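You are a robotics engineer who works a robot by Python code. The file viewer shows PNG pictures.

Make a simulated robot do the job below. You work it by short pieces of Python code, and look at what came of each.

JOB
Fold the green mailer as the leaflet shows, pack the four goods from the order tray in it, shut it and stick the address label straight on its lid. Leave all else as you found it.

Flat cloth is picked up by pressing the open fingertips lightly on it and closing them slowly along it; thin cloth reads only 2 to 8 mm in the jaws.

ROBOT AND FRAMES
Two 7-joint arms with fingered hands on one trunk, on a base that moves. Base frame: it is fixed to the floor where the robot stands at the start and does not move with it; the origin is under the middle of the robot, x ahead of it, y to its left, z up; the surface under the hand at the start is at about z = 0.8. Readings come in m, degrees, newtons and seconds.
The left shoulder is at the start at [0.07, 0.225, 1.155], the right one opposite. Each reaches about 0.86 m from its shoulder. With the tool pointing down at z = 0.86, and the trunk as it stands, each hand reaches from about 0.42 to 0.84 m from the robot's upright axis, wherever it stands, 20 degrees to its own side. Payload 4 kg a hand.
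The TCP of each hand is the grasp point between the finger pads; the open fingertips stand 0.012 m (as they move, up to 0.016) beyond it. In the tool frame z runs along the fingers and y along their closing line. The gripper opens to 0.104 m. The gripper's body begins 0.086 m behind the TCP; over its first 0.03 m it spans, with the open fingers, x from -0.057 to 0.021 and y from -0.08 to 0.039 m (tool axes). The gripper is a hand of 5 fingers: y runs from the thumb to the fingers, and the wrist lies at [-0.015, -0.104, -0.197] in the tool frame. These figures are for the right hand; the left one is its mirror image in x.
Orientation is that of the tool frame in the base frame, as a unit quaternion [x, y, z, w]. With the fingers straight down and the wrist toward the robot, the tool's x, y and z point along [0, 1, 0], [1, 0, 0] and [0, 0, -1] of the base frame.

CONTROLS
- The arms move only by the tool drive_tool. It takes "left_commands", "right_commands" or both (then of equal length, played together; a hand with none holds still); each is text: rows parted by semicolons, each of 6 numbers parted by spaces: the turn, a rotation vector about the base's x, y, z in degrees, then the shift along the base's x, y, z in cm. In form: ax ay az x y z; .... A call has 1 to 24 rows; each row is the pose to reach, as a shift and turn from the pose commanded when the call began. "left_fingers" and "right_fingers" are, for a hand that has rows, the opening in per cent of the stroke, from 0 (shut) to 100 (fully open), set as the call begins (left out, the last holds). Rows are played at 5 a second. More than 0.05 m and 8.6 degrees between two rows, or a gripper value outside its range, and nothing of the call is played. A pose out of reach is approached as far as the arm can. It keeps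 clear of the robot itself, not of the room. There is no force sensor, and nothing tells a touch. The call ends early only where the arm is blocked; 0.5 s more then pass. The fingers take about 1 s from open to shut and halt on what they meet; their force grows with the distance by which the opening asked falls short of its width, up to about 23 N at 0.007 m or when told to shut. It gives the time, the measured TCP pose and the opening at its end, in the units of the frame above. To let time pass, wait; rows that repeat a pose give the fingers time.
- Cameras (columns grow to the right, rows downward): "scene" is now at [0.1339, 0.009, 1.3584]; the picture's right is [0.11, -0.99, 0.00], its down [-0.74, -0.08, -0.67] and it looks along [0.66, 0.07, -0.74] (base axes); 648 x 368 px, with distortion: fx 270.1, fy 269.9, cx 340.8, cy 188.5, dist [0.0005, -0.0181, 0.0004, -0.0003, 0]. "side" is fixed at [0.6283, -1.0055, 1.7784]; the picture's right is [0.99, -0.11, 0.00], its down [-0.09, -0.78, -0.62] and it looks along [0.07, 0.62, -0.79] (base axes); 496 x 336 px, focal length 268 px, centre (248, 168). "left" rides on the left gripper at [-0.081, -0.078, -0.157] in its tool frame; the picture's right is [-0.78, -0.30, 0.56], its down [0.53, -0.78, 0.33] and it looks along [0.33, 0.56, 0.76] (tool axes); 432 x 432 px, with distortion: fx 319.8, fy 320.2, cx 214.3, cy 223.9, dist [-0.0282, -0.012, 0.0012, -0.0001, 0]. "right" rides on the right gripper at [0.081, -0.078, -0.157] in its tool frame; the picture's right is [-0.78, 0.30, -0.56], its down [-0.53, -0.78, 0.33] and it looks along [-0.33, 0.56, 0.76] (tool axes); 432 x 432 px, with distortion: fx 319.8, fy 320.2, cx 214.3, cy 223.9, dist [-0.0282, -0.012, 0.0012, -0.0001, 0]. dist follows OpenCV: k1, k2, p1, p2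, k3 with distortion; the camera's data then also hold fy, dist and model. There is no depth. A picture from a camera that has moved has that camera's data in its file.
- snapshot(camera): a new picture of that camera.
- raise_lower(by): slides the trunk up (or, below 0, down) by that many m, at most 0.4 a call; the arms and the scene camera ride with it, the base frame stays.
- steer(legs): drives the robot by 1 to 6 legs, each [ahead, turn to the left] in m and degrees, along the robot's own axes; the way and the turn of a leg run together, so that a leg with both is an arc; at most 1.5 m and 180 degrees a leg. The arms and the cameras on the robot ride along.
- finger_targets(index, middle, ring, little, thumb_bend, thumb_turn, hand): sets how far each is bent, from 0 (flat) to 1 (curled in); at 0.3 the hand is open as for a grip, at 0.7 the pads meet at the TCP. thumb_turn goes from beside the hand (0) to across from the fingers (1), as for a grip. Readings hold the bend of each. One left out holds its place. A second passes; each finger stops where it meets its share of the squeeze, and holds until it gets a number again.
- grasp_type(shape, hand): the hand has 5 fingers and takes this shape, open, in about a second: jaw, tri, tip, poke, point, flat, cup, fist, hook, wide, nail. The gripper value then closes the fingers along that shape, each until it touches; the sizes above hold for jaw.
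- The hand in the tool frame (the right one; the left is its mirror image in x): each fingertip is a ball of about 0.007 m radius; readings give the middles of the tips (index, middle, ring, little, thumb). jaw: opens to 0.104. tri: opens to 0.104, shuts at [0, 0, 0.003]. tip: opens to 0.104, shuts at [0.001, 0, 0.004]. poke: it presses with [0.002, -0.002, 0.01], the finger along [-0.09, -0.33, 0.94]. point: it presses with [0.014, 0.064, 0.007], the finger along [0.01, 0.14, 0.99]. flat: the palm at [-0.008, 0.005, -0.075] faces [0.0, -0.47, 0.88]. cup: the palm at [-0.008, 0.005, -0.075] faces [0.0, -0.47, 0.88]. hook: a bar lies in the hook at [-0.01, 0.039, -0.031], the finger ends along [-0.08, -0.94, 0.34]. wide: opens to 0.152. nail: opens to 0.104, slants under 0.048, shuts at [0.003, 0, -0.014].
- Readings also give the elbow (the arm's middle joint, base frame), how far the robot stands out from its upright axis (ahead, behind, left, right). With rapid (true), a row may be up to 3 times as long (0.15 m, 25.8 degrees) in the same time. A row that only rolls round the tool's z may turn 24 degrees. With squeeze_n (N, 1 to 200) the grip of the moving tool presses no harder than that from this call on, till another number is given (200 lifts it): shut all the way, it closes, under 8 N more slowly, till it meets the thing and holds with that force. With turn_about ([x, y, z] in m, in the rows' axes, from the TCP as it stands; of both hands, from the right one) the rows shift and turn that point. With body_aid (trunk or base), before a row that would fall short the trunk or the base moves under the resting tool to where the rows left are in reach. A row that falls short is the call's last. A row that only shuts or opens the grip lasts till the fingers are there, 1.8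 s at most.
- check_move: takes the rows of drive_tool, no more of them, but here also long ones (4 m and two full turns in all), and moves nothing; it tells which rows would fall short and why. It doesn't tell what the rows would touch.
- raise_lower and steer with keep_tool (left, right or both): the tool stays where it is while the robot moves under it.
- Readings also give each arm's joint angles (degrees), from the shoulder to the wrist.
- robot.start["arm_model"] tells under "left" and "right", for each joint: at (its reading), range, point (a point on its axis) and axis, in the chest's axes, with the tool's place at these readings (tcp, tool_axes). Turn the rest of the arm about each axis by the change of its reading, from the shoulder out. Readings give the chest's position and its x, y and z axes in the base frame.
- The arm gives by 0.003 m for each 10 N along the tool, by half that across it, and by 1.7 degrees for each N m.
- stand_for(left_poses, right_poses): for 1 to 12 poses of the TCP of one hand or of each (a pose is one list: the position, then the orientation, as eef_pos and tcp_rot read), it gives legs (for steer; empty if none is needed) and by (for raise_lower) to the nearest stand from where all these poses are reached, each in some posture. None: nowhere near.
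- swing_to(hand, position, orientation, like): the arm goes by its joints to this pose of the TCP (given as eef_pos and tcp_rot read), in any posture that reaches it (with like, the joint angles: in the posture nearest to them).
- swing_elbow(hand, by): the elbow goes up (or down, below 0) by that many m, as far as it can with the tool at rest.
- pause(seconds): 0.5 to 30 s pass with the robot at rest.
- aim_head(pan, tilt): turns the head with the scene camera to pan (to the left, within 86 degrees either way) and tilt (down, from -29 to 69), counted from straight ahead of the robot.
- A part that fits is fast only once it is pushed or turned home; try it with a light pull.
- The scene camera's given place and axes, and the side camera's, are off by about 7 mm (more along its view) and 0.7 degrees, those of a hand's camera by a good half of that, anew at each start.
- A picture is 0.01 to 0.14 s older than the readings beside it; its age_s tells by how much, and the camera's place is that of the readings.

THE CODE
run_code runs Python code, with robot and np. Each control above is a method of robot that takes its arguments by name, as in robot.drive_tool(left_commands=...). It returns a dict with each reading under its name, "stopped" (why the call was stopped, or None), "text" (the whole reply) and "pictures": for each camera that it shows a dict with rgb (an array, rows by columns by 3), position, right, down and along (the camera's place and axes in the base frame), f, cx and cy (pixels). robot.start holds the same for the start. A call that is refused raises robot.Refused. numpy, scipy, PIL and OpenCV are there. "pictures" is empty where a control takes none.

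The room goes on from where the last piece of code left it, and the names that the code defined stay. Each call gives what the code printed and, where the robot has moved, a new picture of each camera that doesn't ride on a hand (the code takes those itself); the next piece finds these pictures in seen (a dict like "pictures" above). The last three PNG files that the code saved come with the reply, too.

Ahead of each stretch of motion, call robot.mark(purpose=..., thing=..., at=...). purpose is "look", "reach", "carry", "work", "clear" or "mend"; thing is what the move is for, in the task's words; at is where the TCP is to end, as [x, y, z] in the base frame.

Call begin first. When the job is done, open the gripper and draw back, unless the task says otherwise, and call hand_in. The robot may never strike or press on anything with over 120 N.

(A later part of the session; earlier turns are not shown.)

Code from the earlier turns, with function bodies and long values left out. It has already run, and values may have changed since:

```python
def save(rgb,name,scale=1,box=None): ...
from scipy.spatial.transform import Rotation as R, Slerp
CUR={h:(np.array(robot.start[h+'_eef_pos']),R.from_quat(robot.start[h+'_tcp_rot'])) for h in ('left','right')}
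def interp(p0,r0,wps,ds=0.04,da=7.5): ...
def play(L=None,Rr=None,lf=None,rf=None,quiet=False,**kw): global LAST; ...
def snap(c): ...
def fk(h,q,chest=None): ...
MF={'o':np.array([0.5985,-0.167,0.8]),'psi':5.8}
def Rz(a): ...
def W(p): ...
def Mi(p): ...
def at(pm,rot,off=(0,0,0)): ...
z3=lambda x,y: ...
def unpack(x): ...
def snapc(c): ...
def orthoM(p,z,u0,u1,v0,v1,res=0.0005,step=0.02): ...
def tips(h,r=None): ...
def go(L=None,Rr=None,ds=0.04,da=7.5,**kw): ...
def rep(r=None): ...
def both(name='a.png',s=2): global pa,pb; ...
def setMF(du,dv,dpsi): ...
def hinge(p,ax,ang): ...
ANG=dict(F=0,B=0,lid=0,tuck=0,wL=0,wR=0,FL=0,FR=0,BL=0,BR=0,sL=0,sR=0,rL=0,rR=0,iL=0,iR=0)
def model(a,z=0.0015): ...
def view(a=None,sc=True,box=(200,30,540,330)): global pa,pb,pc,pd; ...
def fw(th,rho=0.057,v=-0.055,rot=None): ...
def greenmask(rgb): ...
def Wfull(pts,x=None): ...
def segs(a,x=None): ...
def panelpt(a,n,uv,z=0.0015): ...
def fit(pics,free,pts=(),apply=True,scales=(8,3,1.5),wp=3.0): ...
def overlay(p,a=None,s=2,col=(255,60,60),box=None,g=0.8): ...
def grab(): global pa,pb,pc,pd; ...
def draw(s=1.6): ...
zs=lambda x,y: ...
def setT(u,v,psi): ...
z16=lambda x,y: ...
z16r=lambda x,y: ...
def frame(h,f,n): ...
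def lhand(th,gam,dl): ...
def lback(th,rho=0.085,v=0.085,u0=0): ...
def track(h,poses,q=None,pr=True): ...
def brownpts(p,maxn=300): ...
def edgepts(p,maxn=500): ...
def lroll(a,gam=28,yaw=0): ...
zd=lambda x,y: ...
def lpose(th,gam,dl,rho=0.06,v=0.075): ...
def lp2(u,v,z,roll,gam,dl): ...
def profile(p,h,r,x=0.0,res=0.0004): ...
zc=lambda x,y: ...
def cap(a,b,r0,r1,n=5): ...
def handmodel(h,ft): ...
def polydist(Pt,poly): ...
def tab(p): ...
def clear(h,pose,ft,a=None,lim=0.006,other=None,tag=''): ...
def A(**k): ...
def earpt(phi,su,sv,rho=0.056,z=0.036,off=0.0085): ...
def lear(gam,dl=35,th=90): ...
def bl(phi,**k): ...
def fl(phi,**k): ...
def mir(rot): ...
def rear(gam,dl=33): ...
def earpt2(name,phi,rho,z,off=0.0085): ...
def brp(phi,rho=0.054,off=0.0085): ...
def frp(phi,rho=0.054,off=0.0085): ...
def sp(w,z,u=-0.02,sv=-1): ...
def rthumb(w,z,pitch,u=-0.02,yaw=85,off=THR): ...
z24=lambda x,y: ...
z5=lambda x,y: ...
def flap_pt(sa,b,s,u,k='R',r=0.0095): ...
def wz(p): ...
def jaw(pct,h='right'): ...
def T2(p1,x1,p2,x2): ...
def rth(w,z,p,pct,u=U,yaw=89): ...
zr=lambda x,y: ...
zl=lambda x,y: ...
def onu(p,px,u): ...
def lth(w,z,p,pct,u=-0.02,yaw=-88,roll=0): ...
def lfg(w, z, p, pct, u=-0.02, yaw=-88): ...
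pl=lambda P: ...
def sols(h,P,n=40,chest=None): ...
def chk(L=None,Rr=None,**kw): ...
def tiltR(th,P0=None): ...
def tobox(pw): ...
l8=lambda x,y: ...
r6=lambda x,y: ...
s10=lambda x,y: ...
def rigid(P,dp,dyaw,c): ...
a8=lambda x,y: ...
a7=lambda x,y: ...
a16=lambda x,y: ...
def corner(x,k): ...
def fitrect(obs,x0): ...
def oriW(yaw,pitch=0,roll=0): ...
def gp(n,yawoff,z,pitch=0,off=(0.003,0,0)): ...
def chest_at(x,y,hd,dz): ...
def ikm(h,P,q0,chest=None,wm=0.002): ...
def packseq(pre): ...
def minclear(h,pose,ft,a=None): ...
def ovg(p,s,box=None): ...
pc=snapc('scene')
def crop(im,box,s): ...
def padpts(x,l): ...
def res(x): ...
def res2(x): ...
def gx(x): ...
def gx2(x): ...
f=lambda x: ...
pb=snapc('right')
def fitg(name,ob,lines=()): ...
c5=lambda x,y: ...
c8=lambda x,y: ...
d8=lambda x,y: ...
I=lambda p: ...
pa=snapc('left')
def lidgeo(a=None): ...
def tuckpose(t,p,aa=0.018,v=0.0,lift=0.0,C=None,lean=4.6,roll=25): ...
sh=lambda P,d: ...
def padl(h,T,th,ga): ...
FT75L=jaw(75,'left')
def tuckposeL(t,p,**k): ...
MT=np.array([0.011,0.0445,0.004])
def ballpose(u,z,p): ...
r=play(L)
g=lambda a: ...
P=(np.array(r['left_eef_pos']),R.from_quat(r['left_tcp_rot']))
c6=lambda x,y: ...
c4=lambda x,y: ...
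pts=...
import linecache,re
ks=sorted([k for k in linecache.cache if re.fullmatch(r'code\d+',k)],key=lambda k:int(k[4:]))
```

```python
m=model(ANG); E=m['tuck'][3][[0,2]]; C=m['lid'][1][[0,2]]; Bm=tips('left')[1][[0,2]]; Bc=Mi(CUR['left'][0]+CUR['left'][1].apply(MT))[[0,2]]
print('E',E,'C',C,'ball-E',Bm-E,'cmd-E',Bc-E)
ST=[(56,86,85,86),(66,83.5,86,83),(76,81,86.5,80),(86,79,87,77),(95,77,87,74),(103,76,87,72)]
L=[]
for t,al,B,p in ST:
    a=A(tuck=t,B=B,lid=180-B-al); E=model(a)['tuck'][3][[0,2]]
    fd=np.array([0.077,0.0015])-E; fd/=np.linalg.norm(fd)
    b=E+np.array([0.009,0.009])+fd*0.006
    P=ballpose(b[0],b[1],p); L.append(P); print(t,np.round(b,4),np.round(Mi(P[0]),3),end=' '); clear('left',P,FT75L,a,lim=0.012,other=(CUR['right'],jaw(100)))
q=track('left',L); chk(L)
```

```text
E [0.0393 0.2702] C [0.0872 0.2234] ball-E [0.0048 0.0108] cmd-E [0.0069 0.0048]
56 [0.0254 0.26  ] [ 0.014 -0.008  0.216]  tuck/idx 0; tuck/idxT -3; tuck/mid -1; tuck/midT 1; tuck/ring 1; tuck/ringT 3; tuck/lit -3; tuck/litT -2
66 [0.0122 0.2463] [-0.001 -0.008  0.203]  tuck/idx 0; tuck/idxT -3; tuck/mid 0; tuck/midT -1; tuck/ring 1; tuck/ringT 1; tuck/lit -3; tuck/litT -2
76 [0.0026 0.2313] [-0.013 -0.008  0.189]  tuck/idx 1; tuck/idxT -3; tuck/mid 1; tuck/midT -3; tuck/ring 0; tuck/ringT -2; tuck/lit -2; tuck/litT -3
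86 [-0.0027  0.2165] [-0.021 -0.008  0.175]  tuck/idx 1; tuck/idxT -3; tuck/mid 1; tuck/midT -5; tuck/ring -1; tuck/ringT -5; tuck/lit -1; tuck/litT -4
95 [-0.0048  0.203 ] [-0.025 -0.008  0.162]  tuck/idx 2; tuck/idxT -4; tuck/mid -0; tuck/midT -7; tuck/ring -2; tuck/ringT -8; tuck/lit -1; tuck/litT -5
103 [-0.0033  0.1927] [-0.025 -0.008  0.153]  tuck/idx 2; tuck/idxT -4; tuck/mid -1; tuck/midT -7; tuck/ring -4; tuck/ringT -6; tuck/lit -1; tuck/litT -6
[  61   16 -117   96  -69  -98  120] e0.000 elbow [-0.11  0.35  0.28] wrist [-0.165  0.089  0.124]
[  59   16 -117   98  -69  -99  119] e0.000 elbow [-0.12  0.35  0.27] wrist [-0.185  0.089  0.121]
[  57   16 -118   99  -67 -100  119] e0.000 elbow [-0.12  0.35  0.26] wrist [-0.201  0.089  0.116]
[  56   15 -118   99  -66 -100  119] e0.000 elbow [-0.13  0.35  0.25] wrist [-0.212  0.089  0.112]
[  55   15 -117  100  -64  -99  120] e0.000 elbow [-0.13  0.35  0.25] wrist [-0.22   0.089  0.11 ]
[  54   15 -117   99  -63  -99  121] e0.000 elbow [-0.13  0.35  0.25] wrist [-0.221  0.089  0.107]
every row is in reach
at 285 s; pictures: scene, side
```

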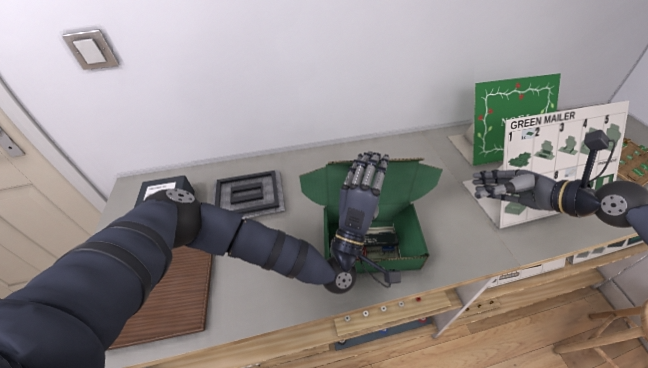

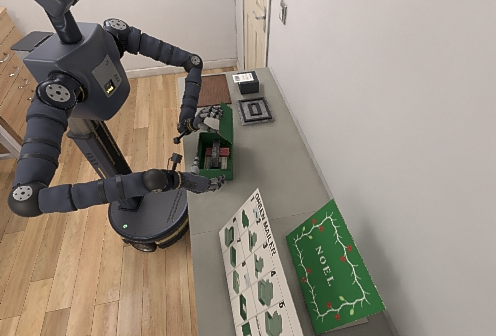

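```python
robot.mark(purpose='work',thing='tuck flap of the lid',at=L[-1][0].tolist())
r=play(L[:4]); rep(r)
grab(); ANG.update(tuck=82,B=86,lid=15)
d=fit([pa,pb,pc,pd],['lid','tuck','B']); draw()
```

```text
t 285.8 stopped None
  left [ 0.5389 -0.1713  0.9756] err mm [-1.3 -0.   0.6] deg [ 0.2 -0.5 -0.1] w 0.0786 q [52.2, 16.8, -113.4, 99.0, -69.9, -96.3, 117.3]
  right [ 0.5531 -0.385   1.017 ] err mm [-0.3 -0.1  1. ] deg [ 0.  -0.2 -0.1] w 0.1013 q [46.4, 73.0, -59.9, 105.3, 95.2, -27.7, 73.1]
left tips M [[-11.1, -15.9, 219.1], [-4.1, -1.0, 218.9], [-28.9, -9.7, 128.8]] tool [[-6.1, 44.9, 4.3], [10.3, 46.2, 4.2], [0.1, -47.1, 3.9]] [0.41, 0.4, 0.4, 0.47, 0.39, 0.99]
right tips M [[61.3, -241.2, 196.4], [54.1, -245.0, 181.0], [-34.3, -192.2, 240.3]] tool [[5.6, 57.5, 3.1], [-11.7, 59.8, 3.8], [-0.1, -58.4, 2.4]] [0.31, 0.3, 0.3, 0.3, 0.3, 0.97]
{'lid': 10.1, 'tuck': 96.0, 'B': 88.2}
box in table frame [-33.4  -0.9] -10.9
at 286 s; pictures: scene, side, a.png, b.png
```

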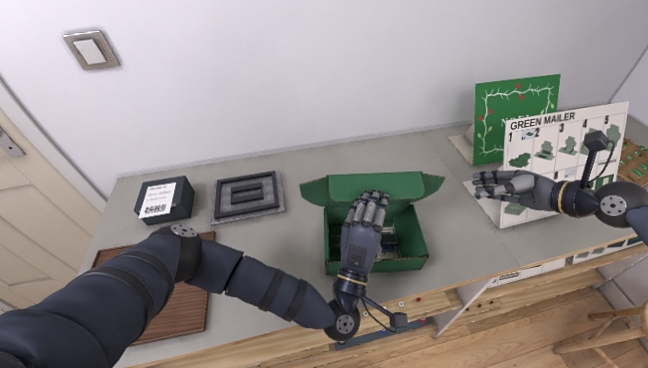

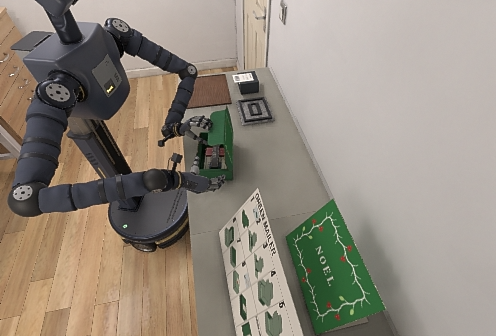

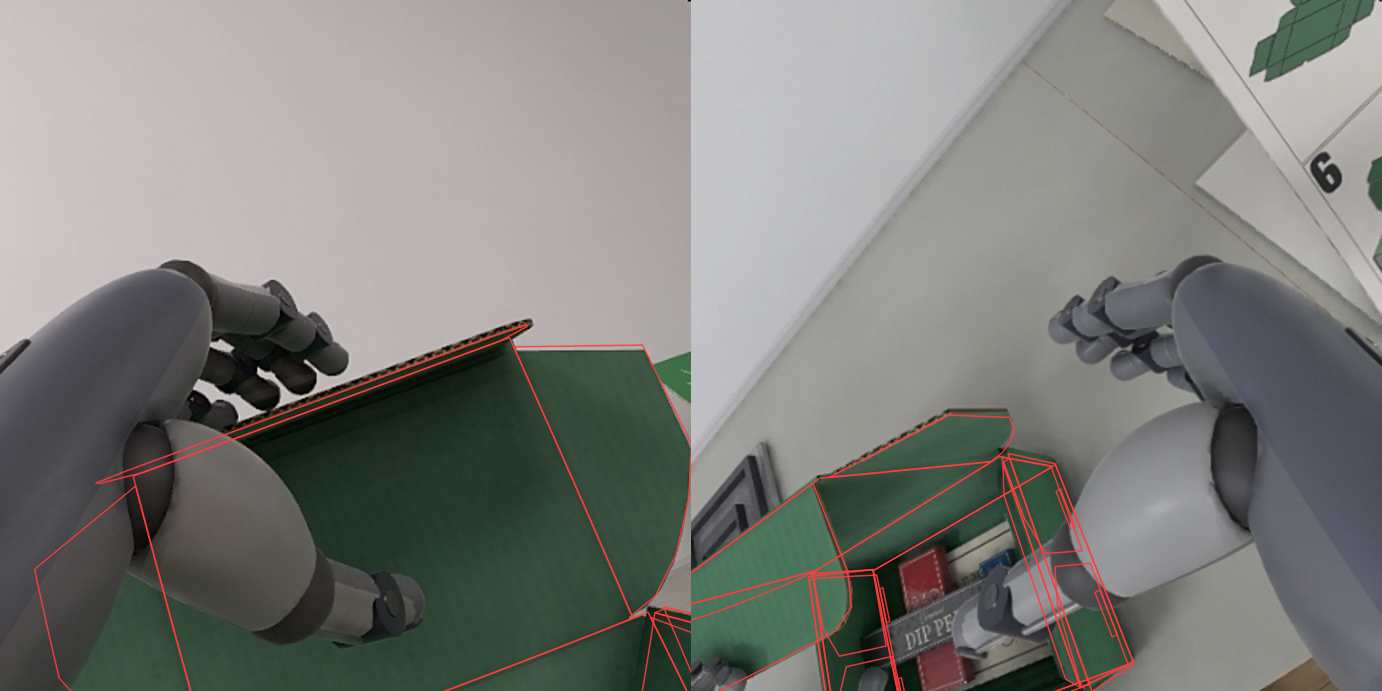

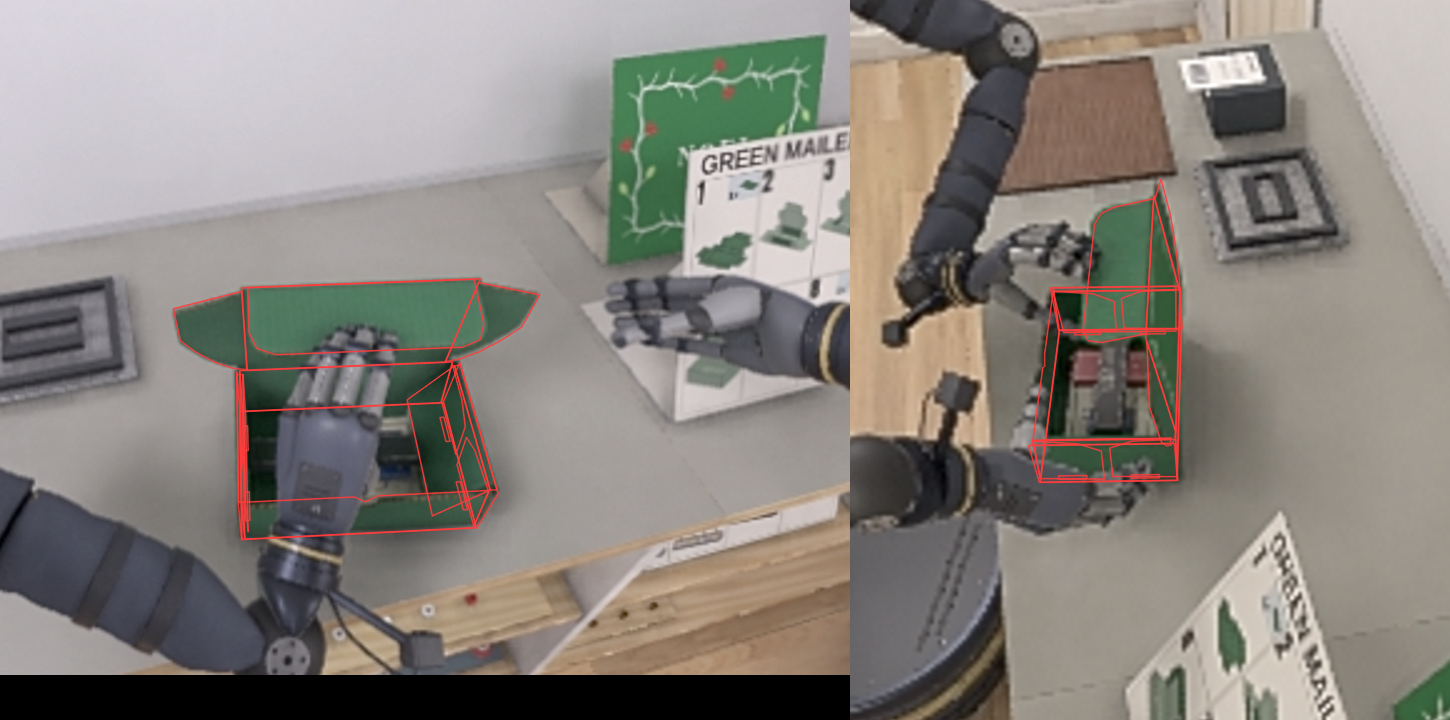

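```python
grab(); print(np.round(tips('left')*1000,1),np.round(r['left_fingertips'],4)); m=model(ANG); print(m['tuck'][3],m['lid'][1])
g=lambda a:(255*(a/255.)**0.6).astype(np.uint8)
save(g(crop(I(pa),(100,170,260,300),7)),'a.png'); save(g(crop(I(pd),(180,100,245,160),14)),'b.png'); save(g(crop(I(pb),(0,330,130,432),7)),'c.png')
```

```text
[[-11.1 -15.9 219.1]
 [ -4.1  -1.  218.9]
 [ -0.8  16.5 218.6]
 [ -7.7  34.2 213.1]
 [-28.9  -9.7 128.8]] [[-0.0061  0.0449  0.0043]
 [ 0.0103  0.0462  0.0042]
 [ 0.0275  0.0465 -0.0002]
 [ 0.0412  0.0396 -0.0127]
 [ 0.0001 -0.0471  0.0039]]
[-0.0073 -0.08    0.2058] [ 0.0576 -0.1075  0.2224]
at 286 s; pictures: a.png, b.png, c.png
```

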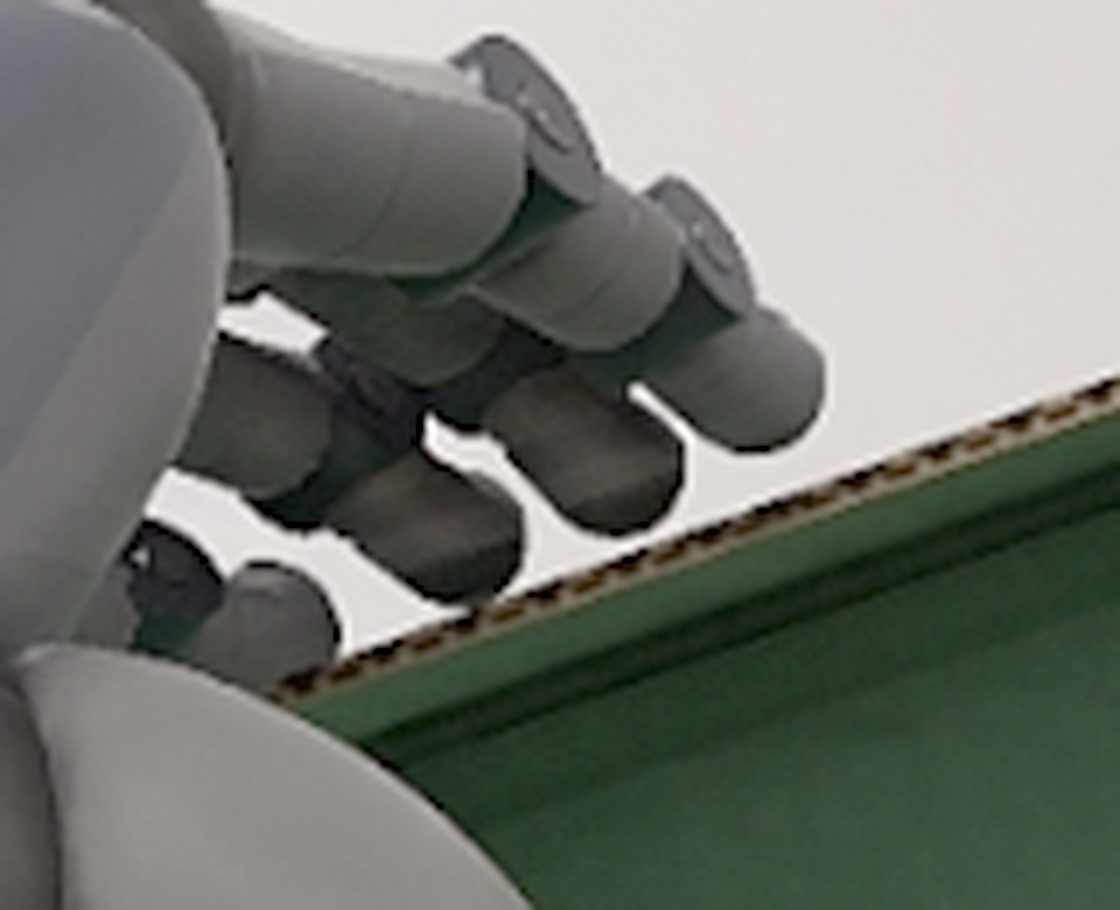

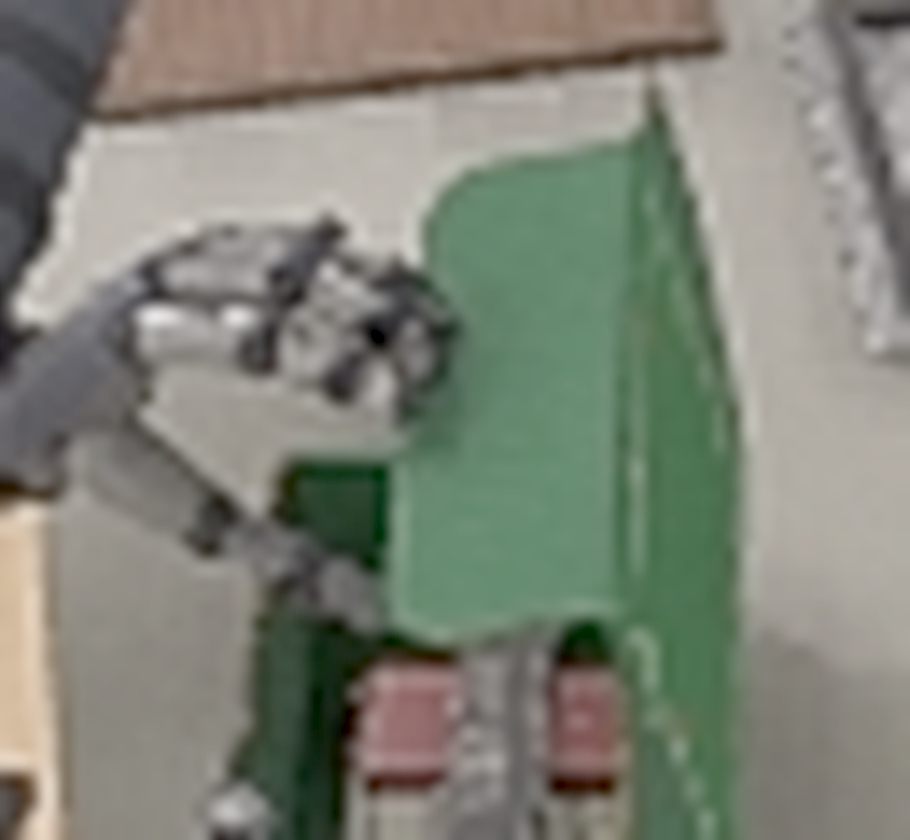

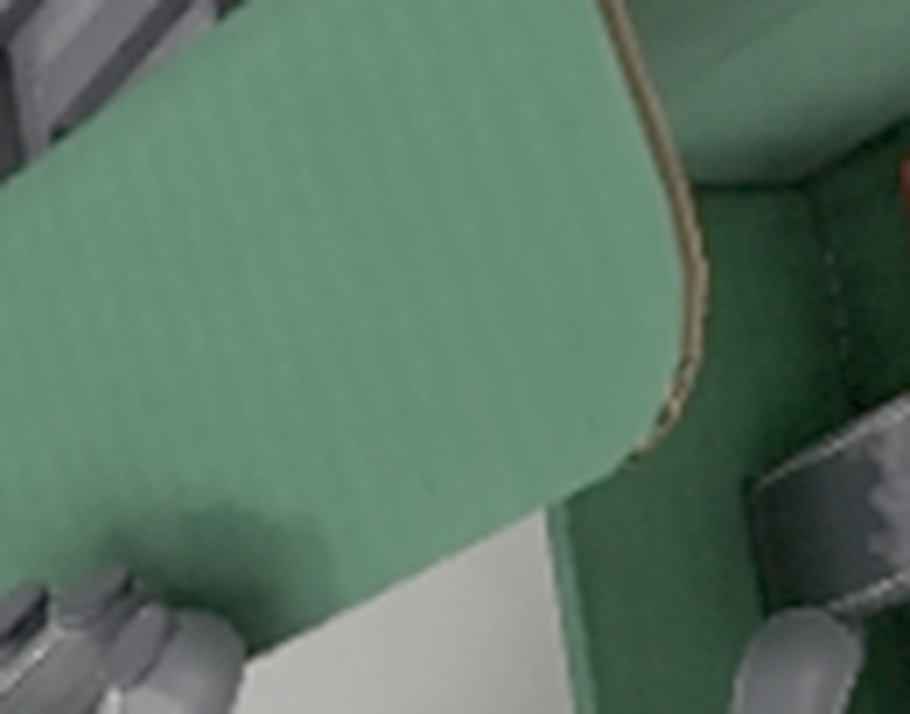

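```python
def rpin(p,rho,yaw=0,off=(0,0,0)):
    ro=np.radians(rho); y=np.array([0,-1.,0]); z=np.array([np.sin(ro),0,-np.cos(ro)])
    rot=Rz(MF['psi']+yaw)*R.from_matrix(np.c_[np.cross(y,z),y,z]); return at(p,rot,off)
Arest=A(tuck=62,lid=4,B=87.5)
for rho,yaw in((40,0),(40,15),(50,15),(50,25),(30,20)):
    P=rpin((0.0,-0.112,0.03),rho,yaw); print(rho,yaw,round((P[1]*CUR['right'][1].inv()).magnitude()*57.3))
    qq=track('right',interp(*CUR['right'],[P]),pr=False); track('right',[P],qq)
    clear('right',P,jaw(8),dict(Arest,sR=90,rR=90,iR=90),lim=0.012)
    chk(None,[P])
```

```text
40 0 65
[  29   22  -66  100  -16 -103  152] e0.000 elbow [-0.33 -0.26  0.18] wrist [-0.138 -0.008  0.172]
 base/midT 10; base/ring 12; base/ringT 4; base/lit 11; base/litT 5; F/lit 10; F/palm -3; FR/idx 2; FR/idxT 5; FR/mid 5; FR/midT -1; FR/ring 6; FR/ringT 0; FR/lit 5; FR/litT 2; FR/palm -2; FR/th 10; FR/thT 7; BR/idx 3; BR/idxT -1; BR/midT 5; BR/thT 7; sR/idx -2; sR/idxT -4; sR/mid 2; sR/midT -4; sR/ring 3; sR/ringT -3; sR/lit 2; sR/litT -1; sR/palm -6; sR/thT 9; rR/idx 9; rR/palm -5; iR/idx 5; iR/idxT 3; iR/mid 8; iR/midT 3; iR/ring 9; iR/ringT 4; iR/lit 9; iR/litT 5; iR/palm -1; iR/th 6; iR/thT 3; table/ring 11; table/ringT 6; table/lit 10; table/litT 6
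right hand would fall short: row 1 (row 1: the arm would meet the other arm; short by 0.009 m and 3.0 degrees; the last pose is in reach with the trunk moved by 0.05 m; with body_aid the robot looks for a place from which the rows are in reach)
40 15 53
[ 26  30 -64 106 -16 -89 142] e0.000 elbow [-0.35 -0.29  0.18] wrist [-0.161 -0.047  0.172]
 base/midT 11; base/ringT 7; base/litT 12; F/palm 5; FR/idx 4; FR/idxT 6; FR/mid 7; FR/midT 0; FR/ring 12; FR/ringT 5; FR/litT 12; FR/palm 7; FR/thenar 11; FR/th 8; FR/thT 6; BR/idx 1; BR/idxT -3; BR/mid 12; BR/midT 4; BR/thT 8; sR/idx -2; sR/idxT -6; sR/mid 4; sR/midT -3; sR/ring 9; sR/ringT 2; sR/litT 9; sR/palm 2; sR/thenar 12; sR/th 11; sR/thT 9; rR/palm 4; rR/thenar 6; rR/th 12; iR/idx 4; iR/idxT 0; iR/mid 11; iR/midT 4; iR/ringT 9; iR/palm 7; iR/thenar 6; iR/th 4; iR/thT 3; table/ring 11; table/ringT 6; table/lit 10; table/litT 6
every row is in reach
50 15 51
[ 15  28 -56 106 -30 -79 145] e0.000 elbow [-0.4  -0.27  0.16] wrist [-0.182 -0.053  0.145]
 base/midT 10; base/ringT 4; base/litT 8; F/palm 4; F/thenar -0; FR/idx 3; FR/idxT 6; FR/mid 7; FR/midT 0; FR/ring 11; FR/ringT 4; FR/litT 11; FR/palm 6; FR/thenar 5; FR/th 7; FR/thT 7; BR/idx 1; BR/idxT -3; BR/mid 11; BR/midT 2; BR/thT 8; sR/idx -2; sR/idxT -6; sR/mid 4; sR/midT -3; sR/ring 8; sR/ringT 1; sR/litT 8; sR/palm 1; sR/thenar 6; sR/th 10; sR/thT 9; rR/palm 3; rR/thenar 0; rR/th 11; iR/idx 5; iR/idxT 0; iR/mid 10; iR/midT 3; iR/ringT 8; iR/palm 6; iR/thenar 0; iR/th 4; iR/thT 3; table/ring 7; table/ringT 2; table/lit 3; table/litT -1
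every row is in reach
50 25 43
[ 12  32 -52 108 -27 -67 139] e0.000 elbow [-0.42 -0.29  0.16] wrist [-0.19  -0.085  0.145]
 base/midT 10; base/ringT 6; F/thenar -1; FR/idx 4; FR/idxT 7; FR/mid 8; FR/midT 1; FR/ringT 6; FR/thenar -3; FR/th 5; FR/thT 6; BR/idx 0; BR/idxT -5; BR/mid 10; BR/midT 1; BR/thT 8; sR/idx -3; sR/idxT -8; sR/mid 5; sR/midT -3; sR/ring 11; sR/ringT 3; sR/palm 9; sR/thenar -3; sR/th 8; sR/thT 9; rR/palm 11; rR/thenar -8; rR/th 5; iR/idx 4; iR/idxT -1; iR/mid 11; iR/midT 3; iR/ringT 10; iR/thenar -8; iR/th 1; iR/thT 2; table/ring 7; table/ringT 2; table/lit 3; table/litT -1
every row is in reach
30 20 53
[ 35  32 -70 106  -3 -92 136] e0.000 elbow [-0.32 -0.3   0.21] wrist [-0.141 -0.052  0.193]
 base/ringT 11; FR/idx 5; FR/idxT 7; FR/mid 8; FR/midT 1; FR/ringT 7; FR/th 7; FR/thT 6; BR/idx -0; BR/idxT -4; BR/mid 11; BR/midT 5; BR/thT 8; sR/idx -3; sR/idxT -7; sR/mid 5; sR/midT -2; sR/ring 11; sR/ringT 4; sR/palm 10; sR/th 10; sR/thT 9; rR/idx 11; rR/palm 12; rR/thenar 7; rR/th 11; iR/idx 3; iR/idxT -1; iR/mid 11; iR/midT 5; iR/ringT 11; iR/thenar 7; iR/th 4; iR/thT 2; table/ringT 9
every row is in reach
at 286 s; pictures: scene, side
```

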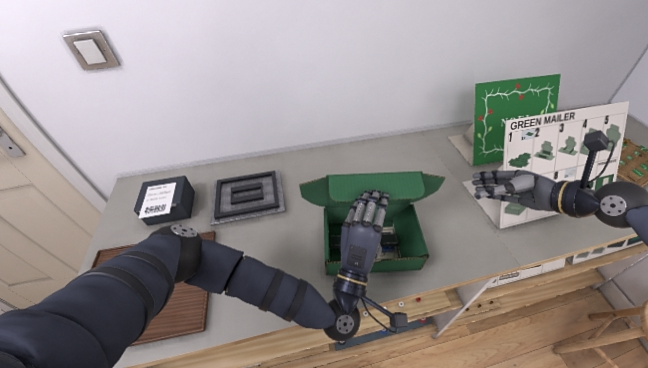

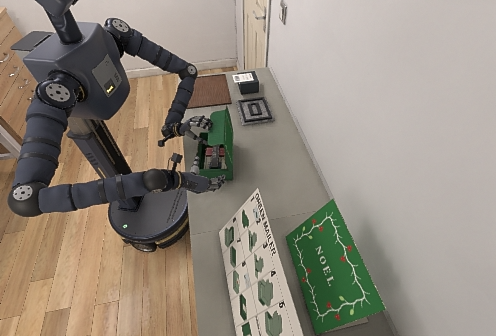

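```python
U=-0.018; RHO,YW=27,15
Arest=A(tuck=62,lid=4,B=87.5)
J33=jaw(33)
Pp=[rpin((U,v,z),RHO,YW) for v,z in((-0.112,0.10),(-0.112,0.075),(-0.110,0.058),(-0.1085,0.043),(-0.1075,0.034),(-0.1075,0.0285))]
for P in Pp: print(np.round(Mi(P[0]+P[1].apply(J33[[0,1,4]]))*1000).tolist(),end=' '); clear('right',P,J33,Arest,lim=0.005)
Pf=rpin((U,-0.1145,0.0275),RHO,YW); clear('right',Pf,jaw(8),dict(Arest,sR=90,rR=90,iR=90),lim=0.008,tag='shut')
WL=padl('left',(0.075,0.275,0.17),20,35)
rel=[ballpose(0.002,0.231,77),ballpose(0.010,0.248,77),ballpose(0.016,0.266,76),ballpose(0.006,0.286,74)]
mid=(W((-0.04,0.11,0.235)),interp(*rel[-1],[WL+(10,)],1,99)[3][1])
LL=rel+interp(*rel[-1],[mid,WL],0.045,8); print(len(LL))
for i,p in enumerate(LL): clear('left',p,FT75L,Arest,lim=0.012,tag='L%d'%i)
up=rpin((U-0.02,-0.118,0.135),RHO+8,YW+8)
LR=[CUR['right']]*4+interp(*CUR['right'],[up,Pp[0]],0.03,6.5); print(len(LR))
for i,p in enumerate(LR): clear('right',p,jaw(100 if i<6 else 60),Arest,lim=0.012,other=(LL[min(i,len(LL)-1)],FT75L),tag='R%d'%i)
q=track('left',LL[3::2]); q=track('right',LR[4::2]+Pp[-1:])
chk(LL+[LL[-1]]*(len(LR)-len(LL)),LR+[LR[-1]]*(len(LL)-len(LR)))
```

```text
[[-5.0, -133.0, 99.0], [-19.0, -137.0, 91.0], [-23.0, -88.0, 98.0]]  
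[[-5.0, -133.0, 74.0], [-19.0, -137.0, 66.0], [-23.0, -88.0, 73.0]]  sR/idxT 2; rR/idxT 2
[[-5.0, -131.0, 57.0], [-19.0, -135.0, 49.0], [-23.0, -86.0, 56.0]]  sR/idx 4; sR/idxT 1; iR/thT 2
[[-5.0, -130.0, 42.0], [-19.0, -134.0, 34.0], [-23.0, -84.0, 41.0]]  sR/idx 3; sR/idxT 0; sR/midT 5; iR/th 2; iR/thT -6
[[-5.0, -129.0, 33.0], [-19.0, -133.0, 25.0], [-23.0, -83.0, 32.0]]  FR/idxT 5; sR/idx 3; sR/idxT -0; sR/midT 4; iR/th -2; iR/thT -8
[[-5.0, -129.0, 28.0], [-19.0, -133.0, 20.0], [-23.0, -83.0, 26.0]]  FR/idxT 5; sR/idx 3; sR/idxT 0; sR/midT 5; iR/th -6; iR/thT -5
shut FR/idx 3; FR/idxT -1; FR/midT 3; FR/th 6; FR/thT 4; BR/idxT 8; sR/idx -0; sR/idxT -4; sR/mid 7; sR/midT 0; sR/ringT 5; sR/thT 7; rR/thenar 8; iR/idx 6; iR/idxT 3; iR/midT 7; iR/thenar 8; iR/th 2; iR/thT 0
18
L0 
L1 tuck/idxT 6; tuck/mid 5; tuck/midT -1; tuck/ring 1; tuck/ringT -4; tuck/lit 10; tuck/litT 4
L2 tuck/idxT 8; tuck/mid 12; tuck/midT 5; tuck/ring 10; tuck/ringT 6; tuck/litT 7
L3 
L4 
L5 
L6 tuck/ringT 9
L7 
L8 
L9 
L10 
L11 
L12 
L13 
L14 
L15 
L16 
L17 
14
R0 
R1 
R2 
R3 
R4 
R5 
R6 
R7 
R8 
R9 
R10 
R11 
R12 
R13 
[  59   20 -108  112  -61  -94  109] e0.000 elbow [-0.12  0.37  0.27] wrist [-0.209  0.089  0.193]
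[  56   27 -106  121  -57  -96  116] e0.000 elbow [-0.13  0.41  0.27] wrist [-0.225  0.121  0.213]
[  54   34 -103  130  -51  -95  124] e0.000 elbow [-0.15  0.45  0.27] wrist [-0.238  0.157  0.235]
[  52   43 -100  138  -44  -93  133] e0.000 elbow [-0.17  0.5   0.28] wrist [-0.245  0.197  0.258]
[ 52  51 -94 141 -30 -85 144] e0.000 elbow [-0.18  0.53  0.3 ] wrist [-0.227  0.227  0.281]
[ 54  60 -89 142 -16 -74 155] e0.000 elbow [-0.21  0.57  0.34] wrist [-0.203  0.261  0.301]
[ 56  69 -86 140  -1 -58 162] e0.000 elbow [-0.23  0.6   0.37] wrist [-0.175  0.299  0.316]
[ 59  76 -84 136  17 -42 163] e0.000 elbow [-0.26  0.62  0.39] wrist [-0.144  0.34   0.325]
[ 44  73 -58 112  71 -30  96] e0.000 elbow [-0.43 -0.44  0.37] wrist [-0.147 -0.318  0.326]
[ 39  68 -54 122  39 -47 122] e0.000 elbow [-0.42 -0.43  0.34] wrist [-0.168 -0.25   0.325]
[ 38  59 -57 128  21 -70 132] e0.000 elbow [-0.39 -0.41  0.3 ] wrist [-0.183 -0.179  0.316]
[ 39  47 -64 129   8 -92 135] e0.000 elbow [-0.35 -0.37  0.26] wrist [-0.192 -0.107  0.299]
[  40   36  -68  122    3 -106  136] e0.000 elbow [-0.31 -0.33  0.24] wrist [-0.17  -0.054  0.279]
[  36   30  -72  107    0 -100  140] e0.000 elbow [-0.31 -0.3   0.21] wrist [-0.144 -0.033  0.197]
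every row is in reach
at 286 s; pictures: scene, side
```

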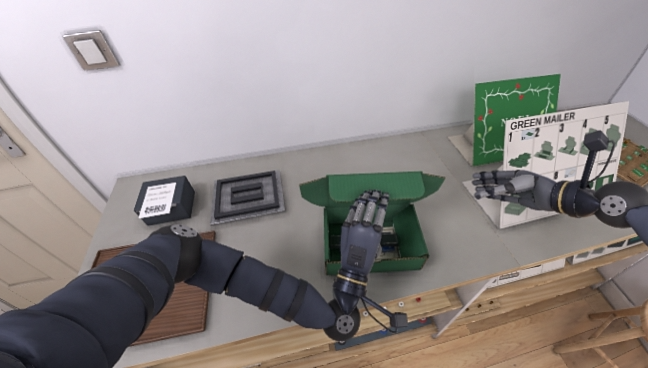

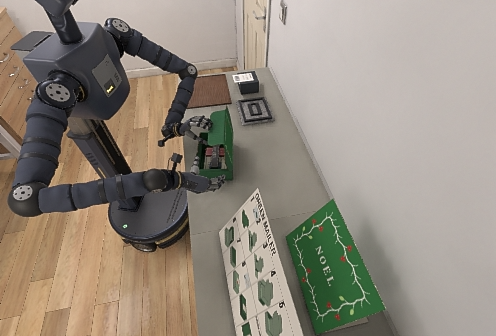

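```python
WL=padl('left',(0.085,0.28,0.17),20,35)
LL=rel+interp(*rel[-1],[mid,WL],0.045,8)
LR=[CUR['right']]*5+interp(*CUR['right'],[up,Pp[0]],0.025,5.5); print(len(LL),len(LR))
robot.mark(purpose='mend',thing='green mailer: right inner flap',at=Pf[0].tolist())
r=play(LL,LR,rf=34); rep(r)
grab(); ANG.update(tuck=62,lid=4,B=87.5)
d=fit([pa,pb,pc,pd],['lid','tuck','B']); draw()
```

```text
18 17
t 289.9 stopped None
  left [0.5932 0.0468 1.016 ] err mm [-0. -1.  0.] deg [-0.2  0.1  0.3] w 0.0789 q [58.8, 75.8, -83.5, 133.8, 18.1, -40.4, 162.1]
  right [ 0.5332 -0.2762  0.9004] err mm [-0.3 -1.3  0.4] deg [-0.4 -0.3 -0.3] w 0.0352 q [44.4, 32.4, -72.6, 115.6, 7.3, -109.0, 139.7]
left tips M [[52.5, 230.3, 200.4], [44.1, 232.4, 186.4], [-24.4, 189.7, 234.3]] tool [[-6.1, 46.0, 3.0], [10.3, 46.2, 4.2], [0.1, -47.1, 3.9]] [0.4, 0.4, 0.4, 0.43, 0.39, 0.99]
right tips M [[-4.5, -135.6, 99.5], [-19.2, -139.9, 91.9], [-22.9, -88.7, 97.8]] tool [[6.2, 25.0, 4.4], [-10.9, 25.4, 4.1], [0.4, -25.0, 2.9]] [0.56, 0.56, 0.56, 0.56, 0.57, 1.0]
{'lid': 8.0, 'tuck': 75.8, 'B': 81.3}
box in table frame [-33.4  -0.9] -10.9
at 290 s; pictures: scene, side, a.png, b.png
```

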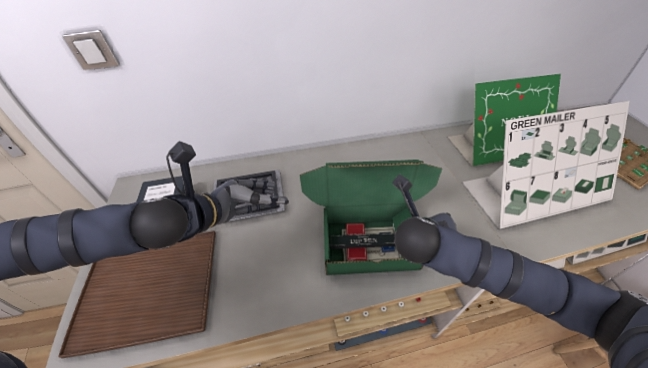

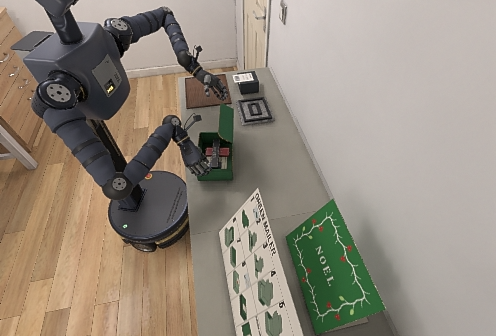

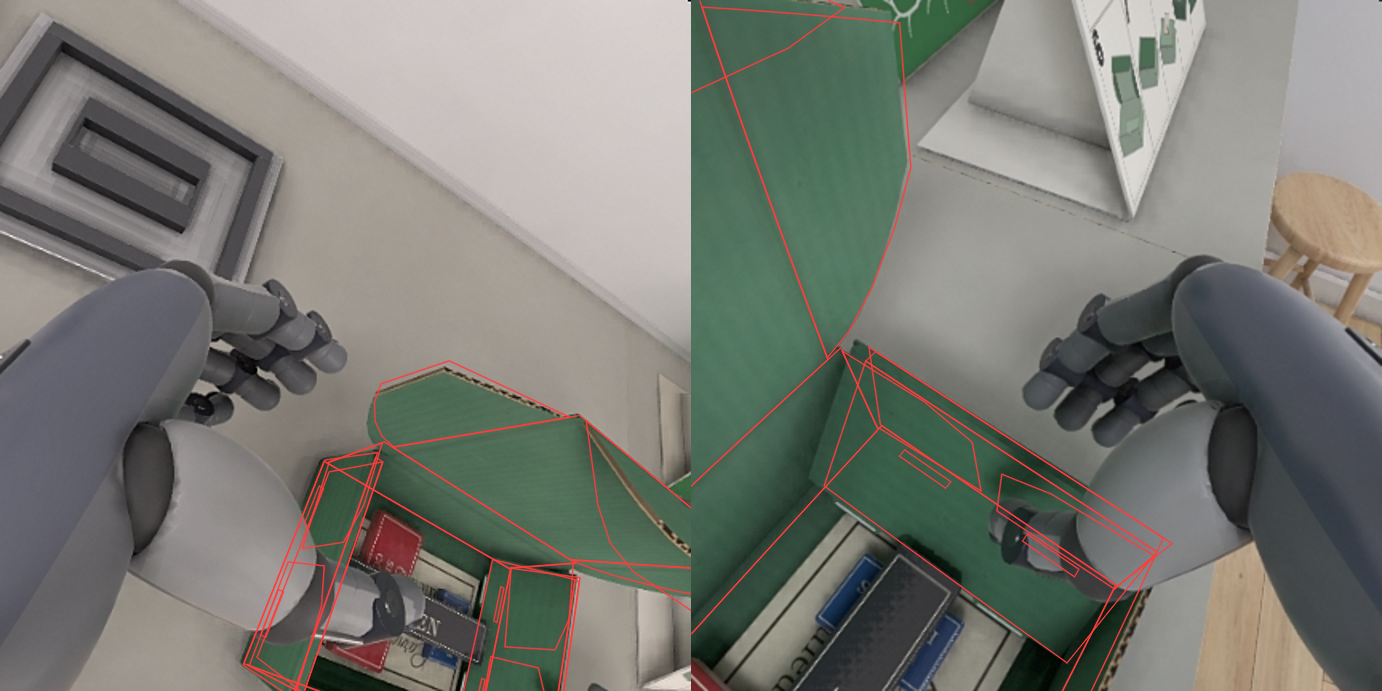

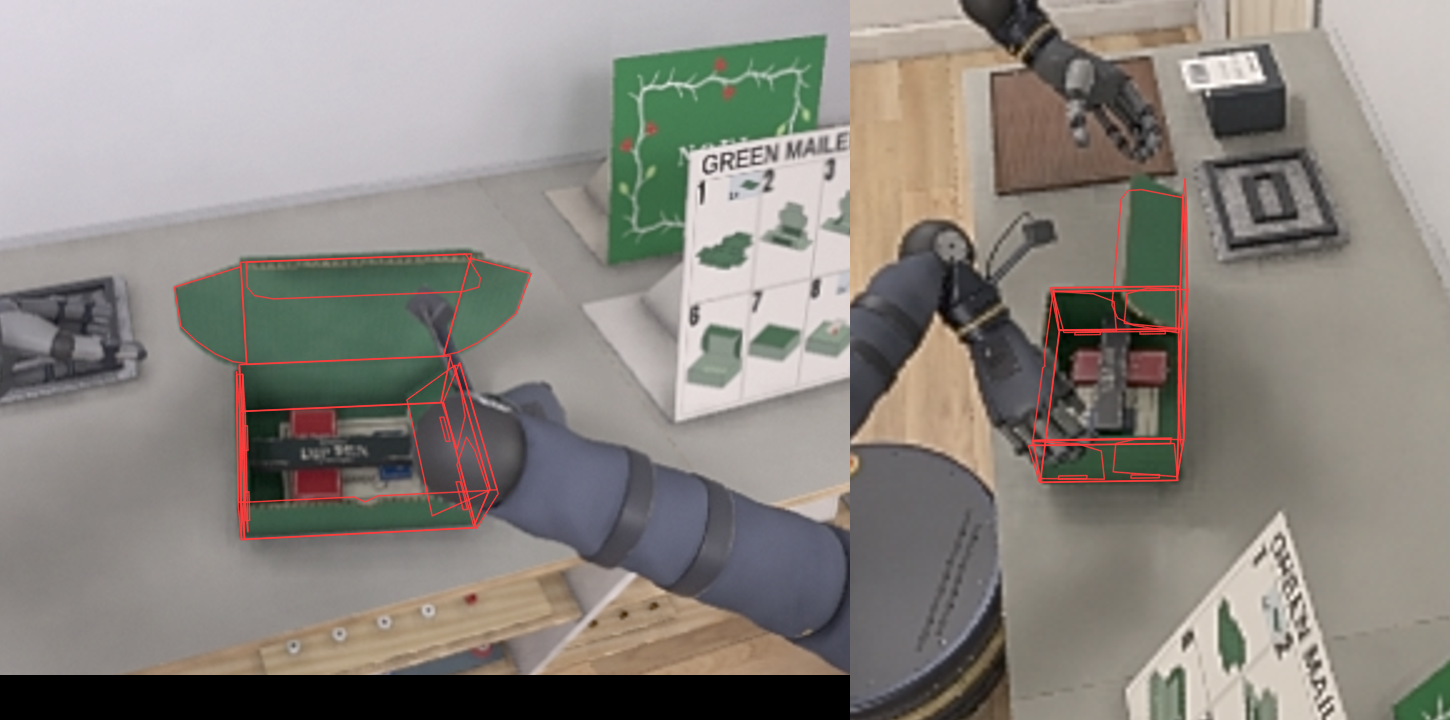

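```python
grab()
g=lambda a,e=0.65:(255*(a/255.)**e).astype(np.uint8)
save(g(crop(I(pb),(50,190,330,432),4.5)),'a.png'); save(g(crop(I(pa),(140,240,432,432),5)),'b.png'); save(g(crop(I(pc),(295,150,455,285),8)),'c.png')
```

```text
at 290 s; pictures: a.png, b.png, c.png
```

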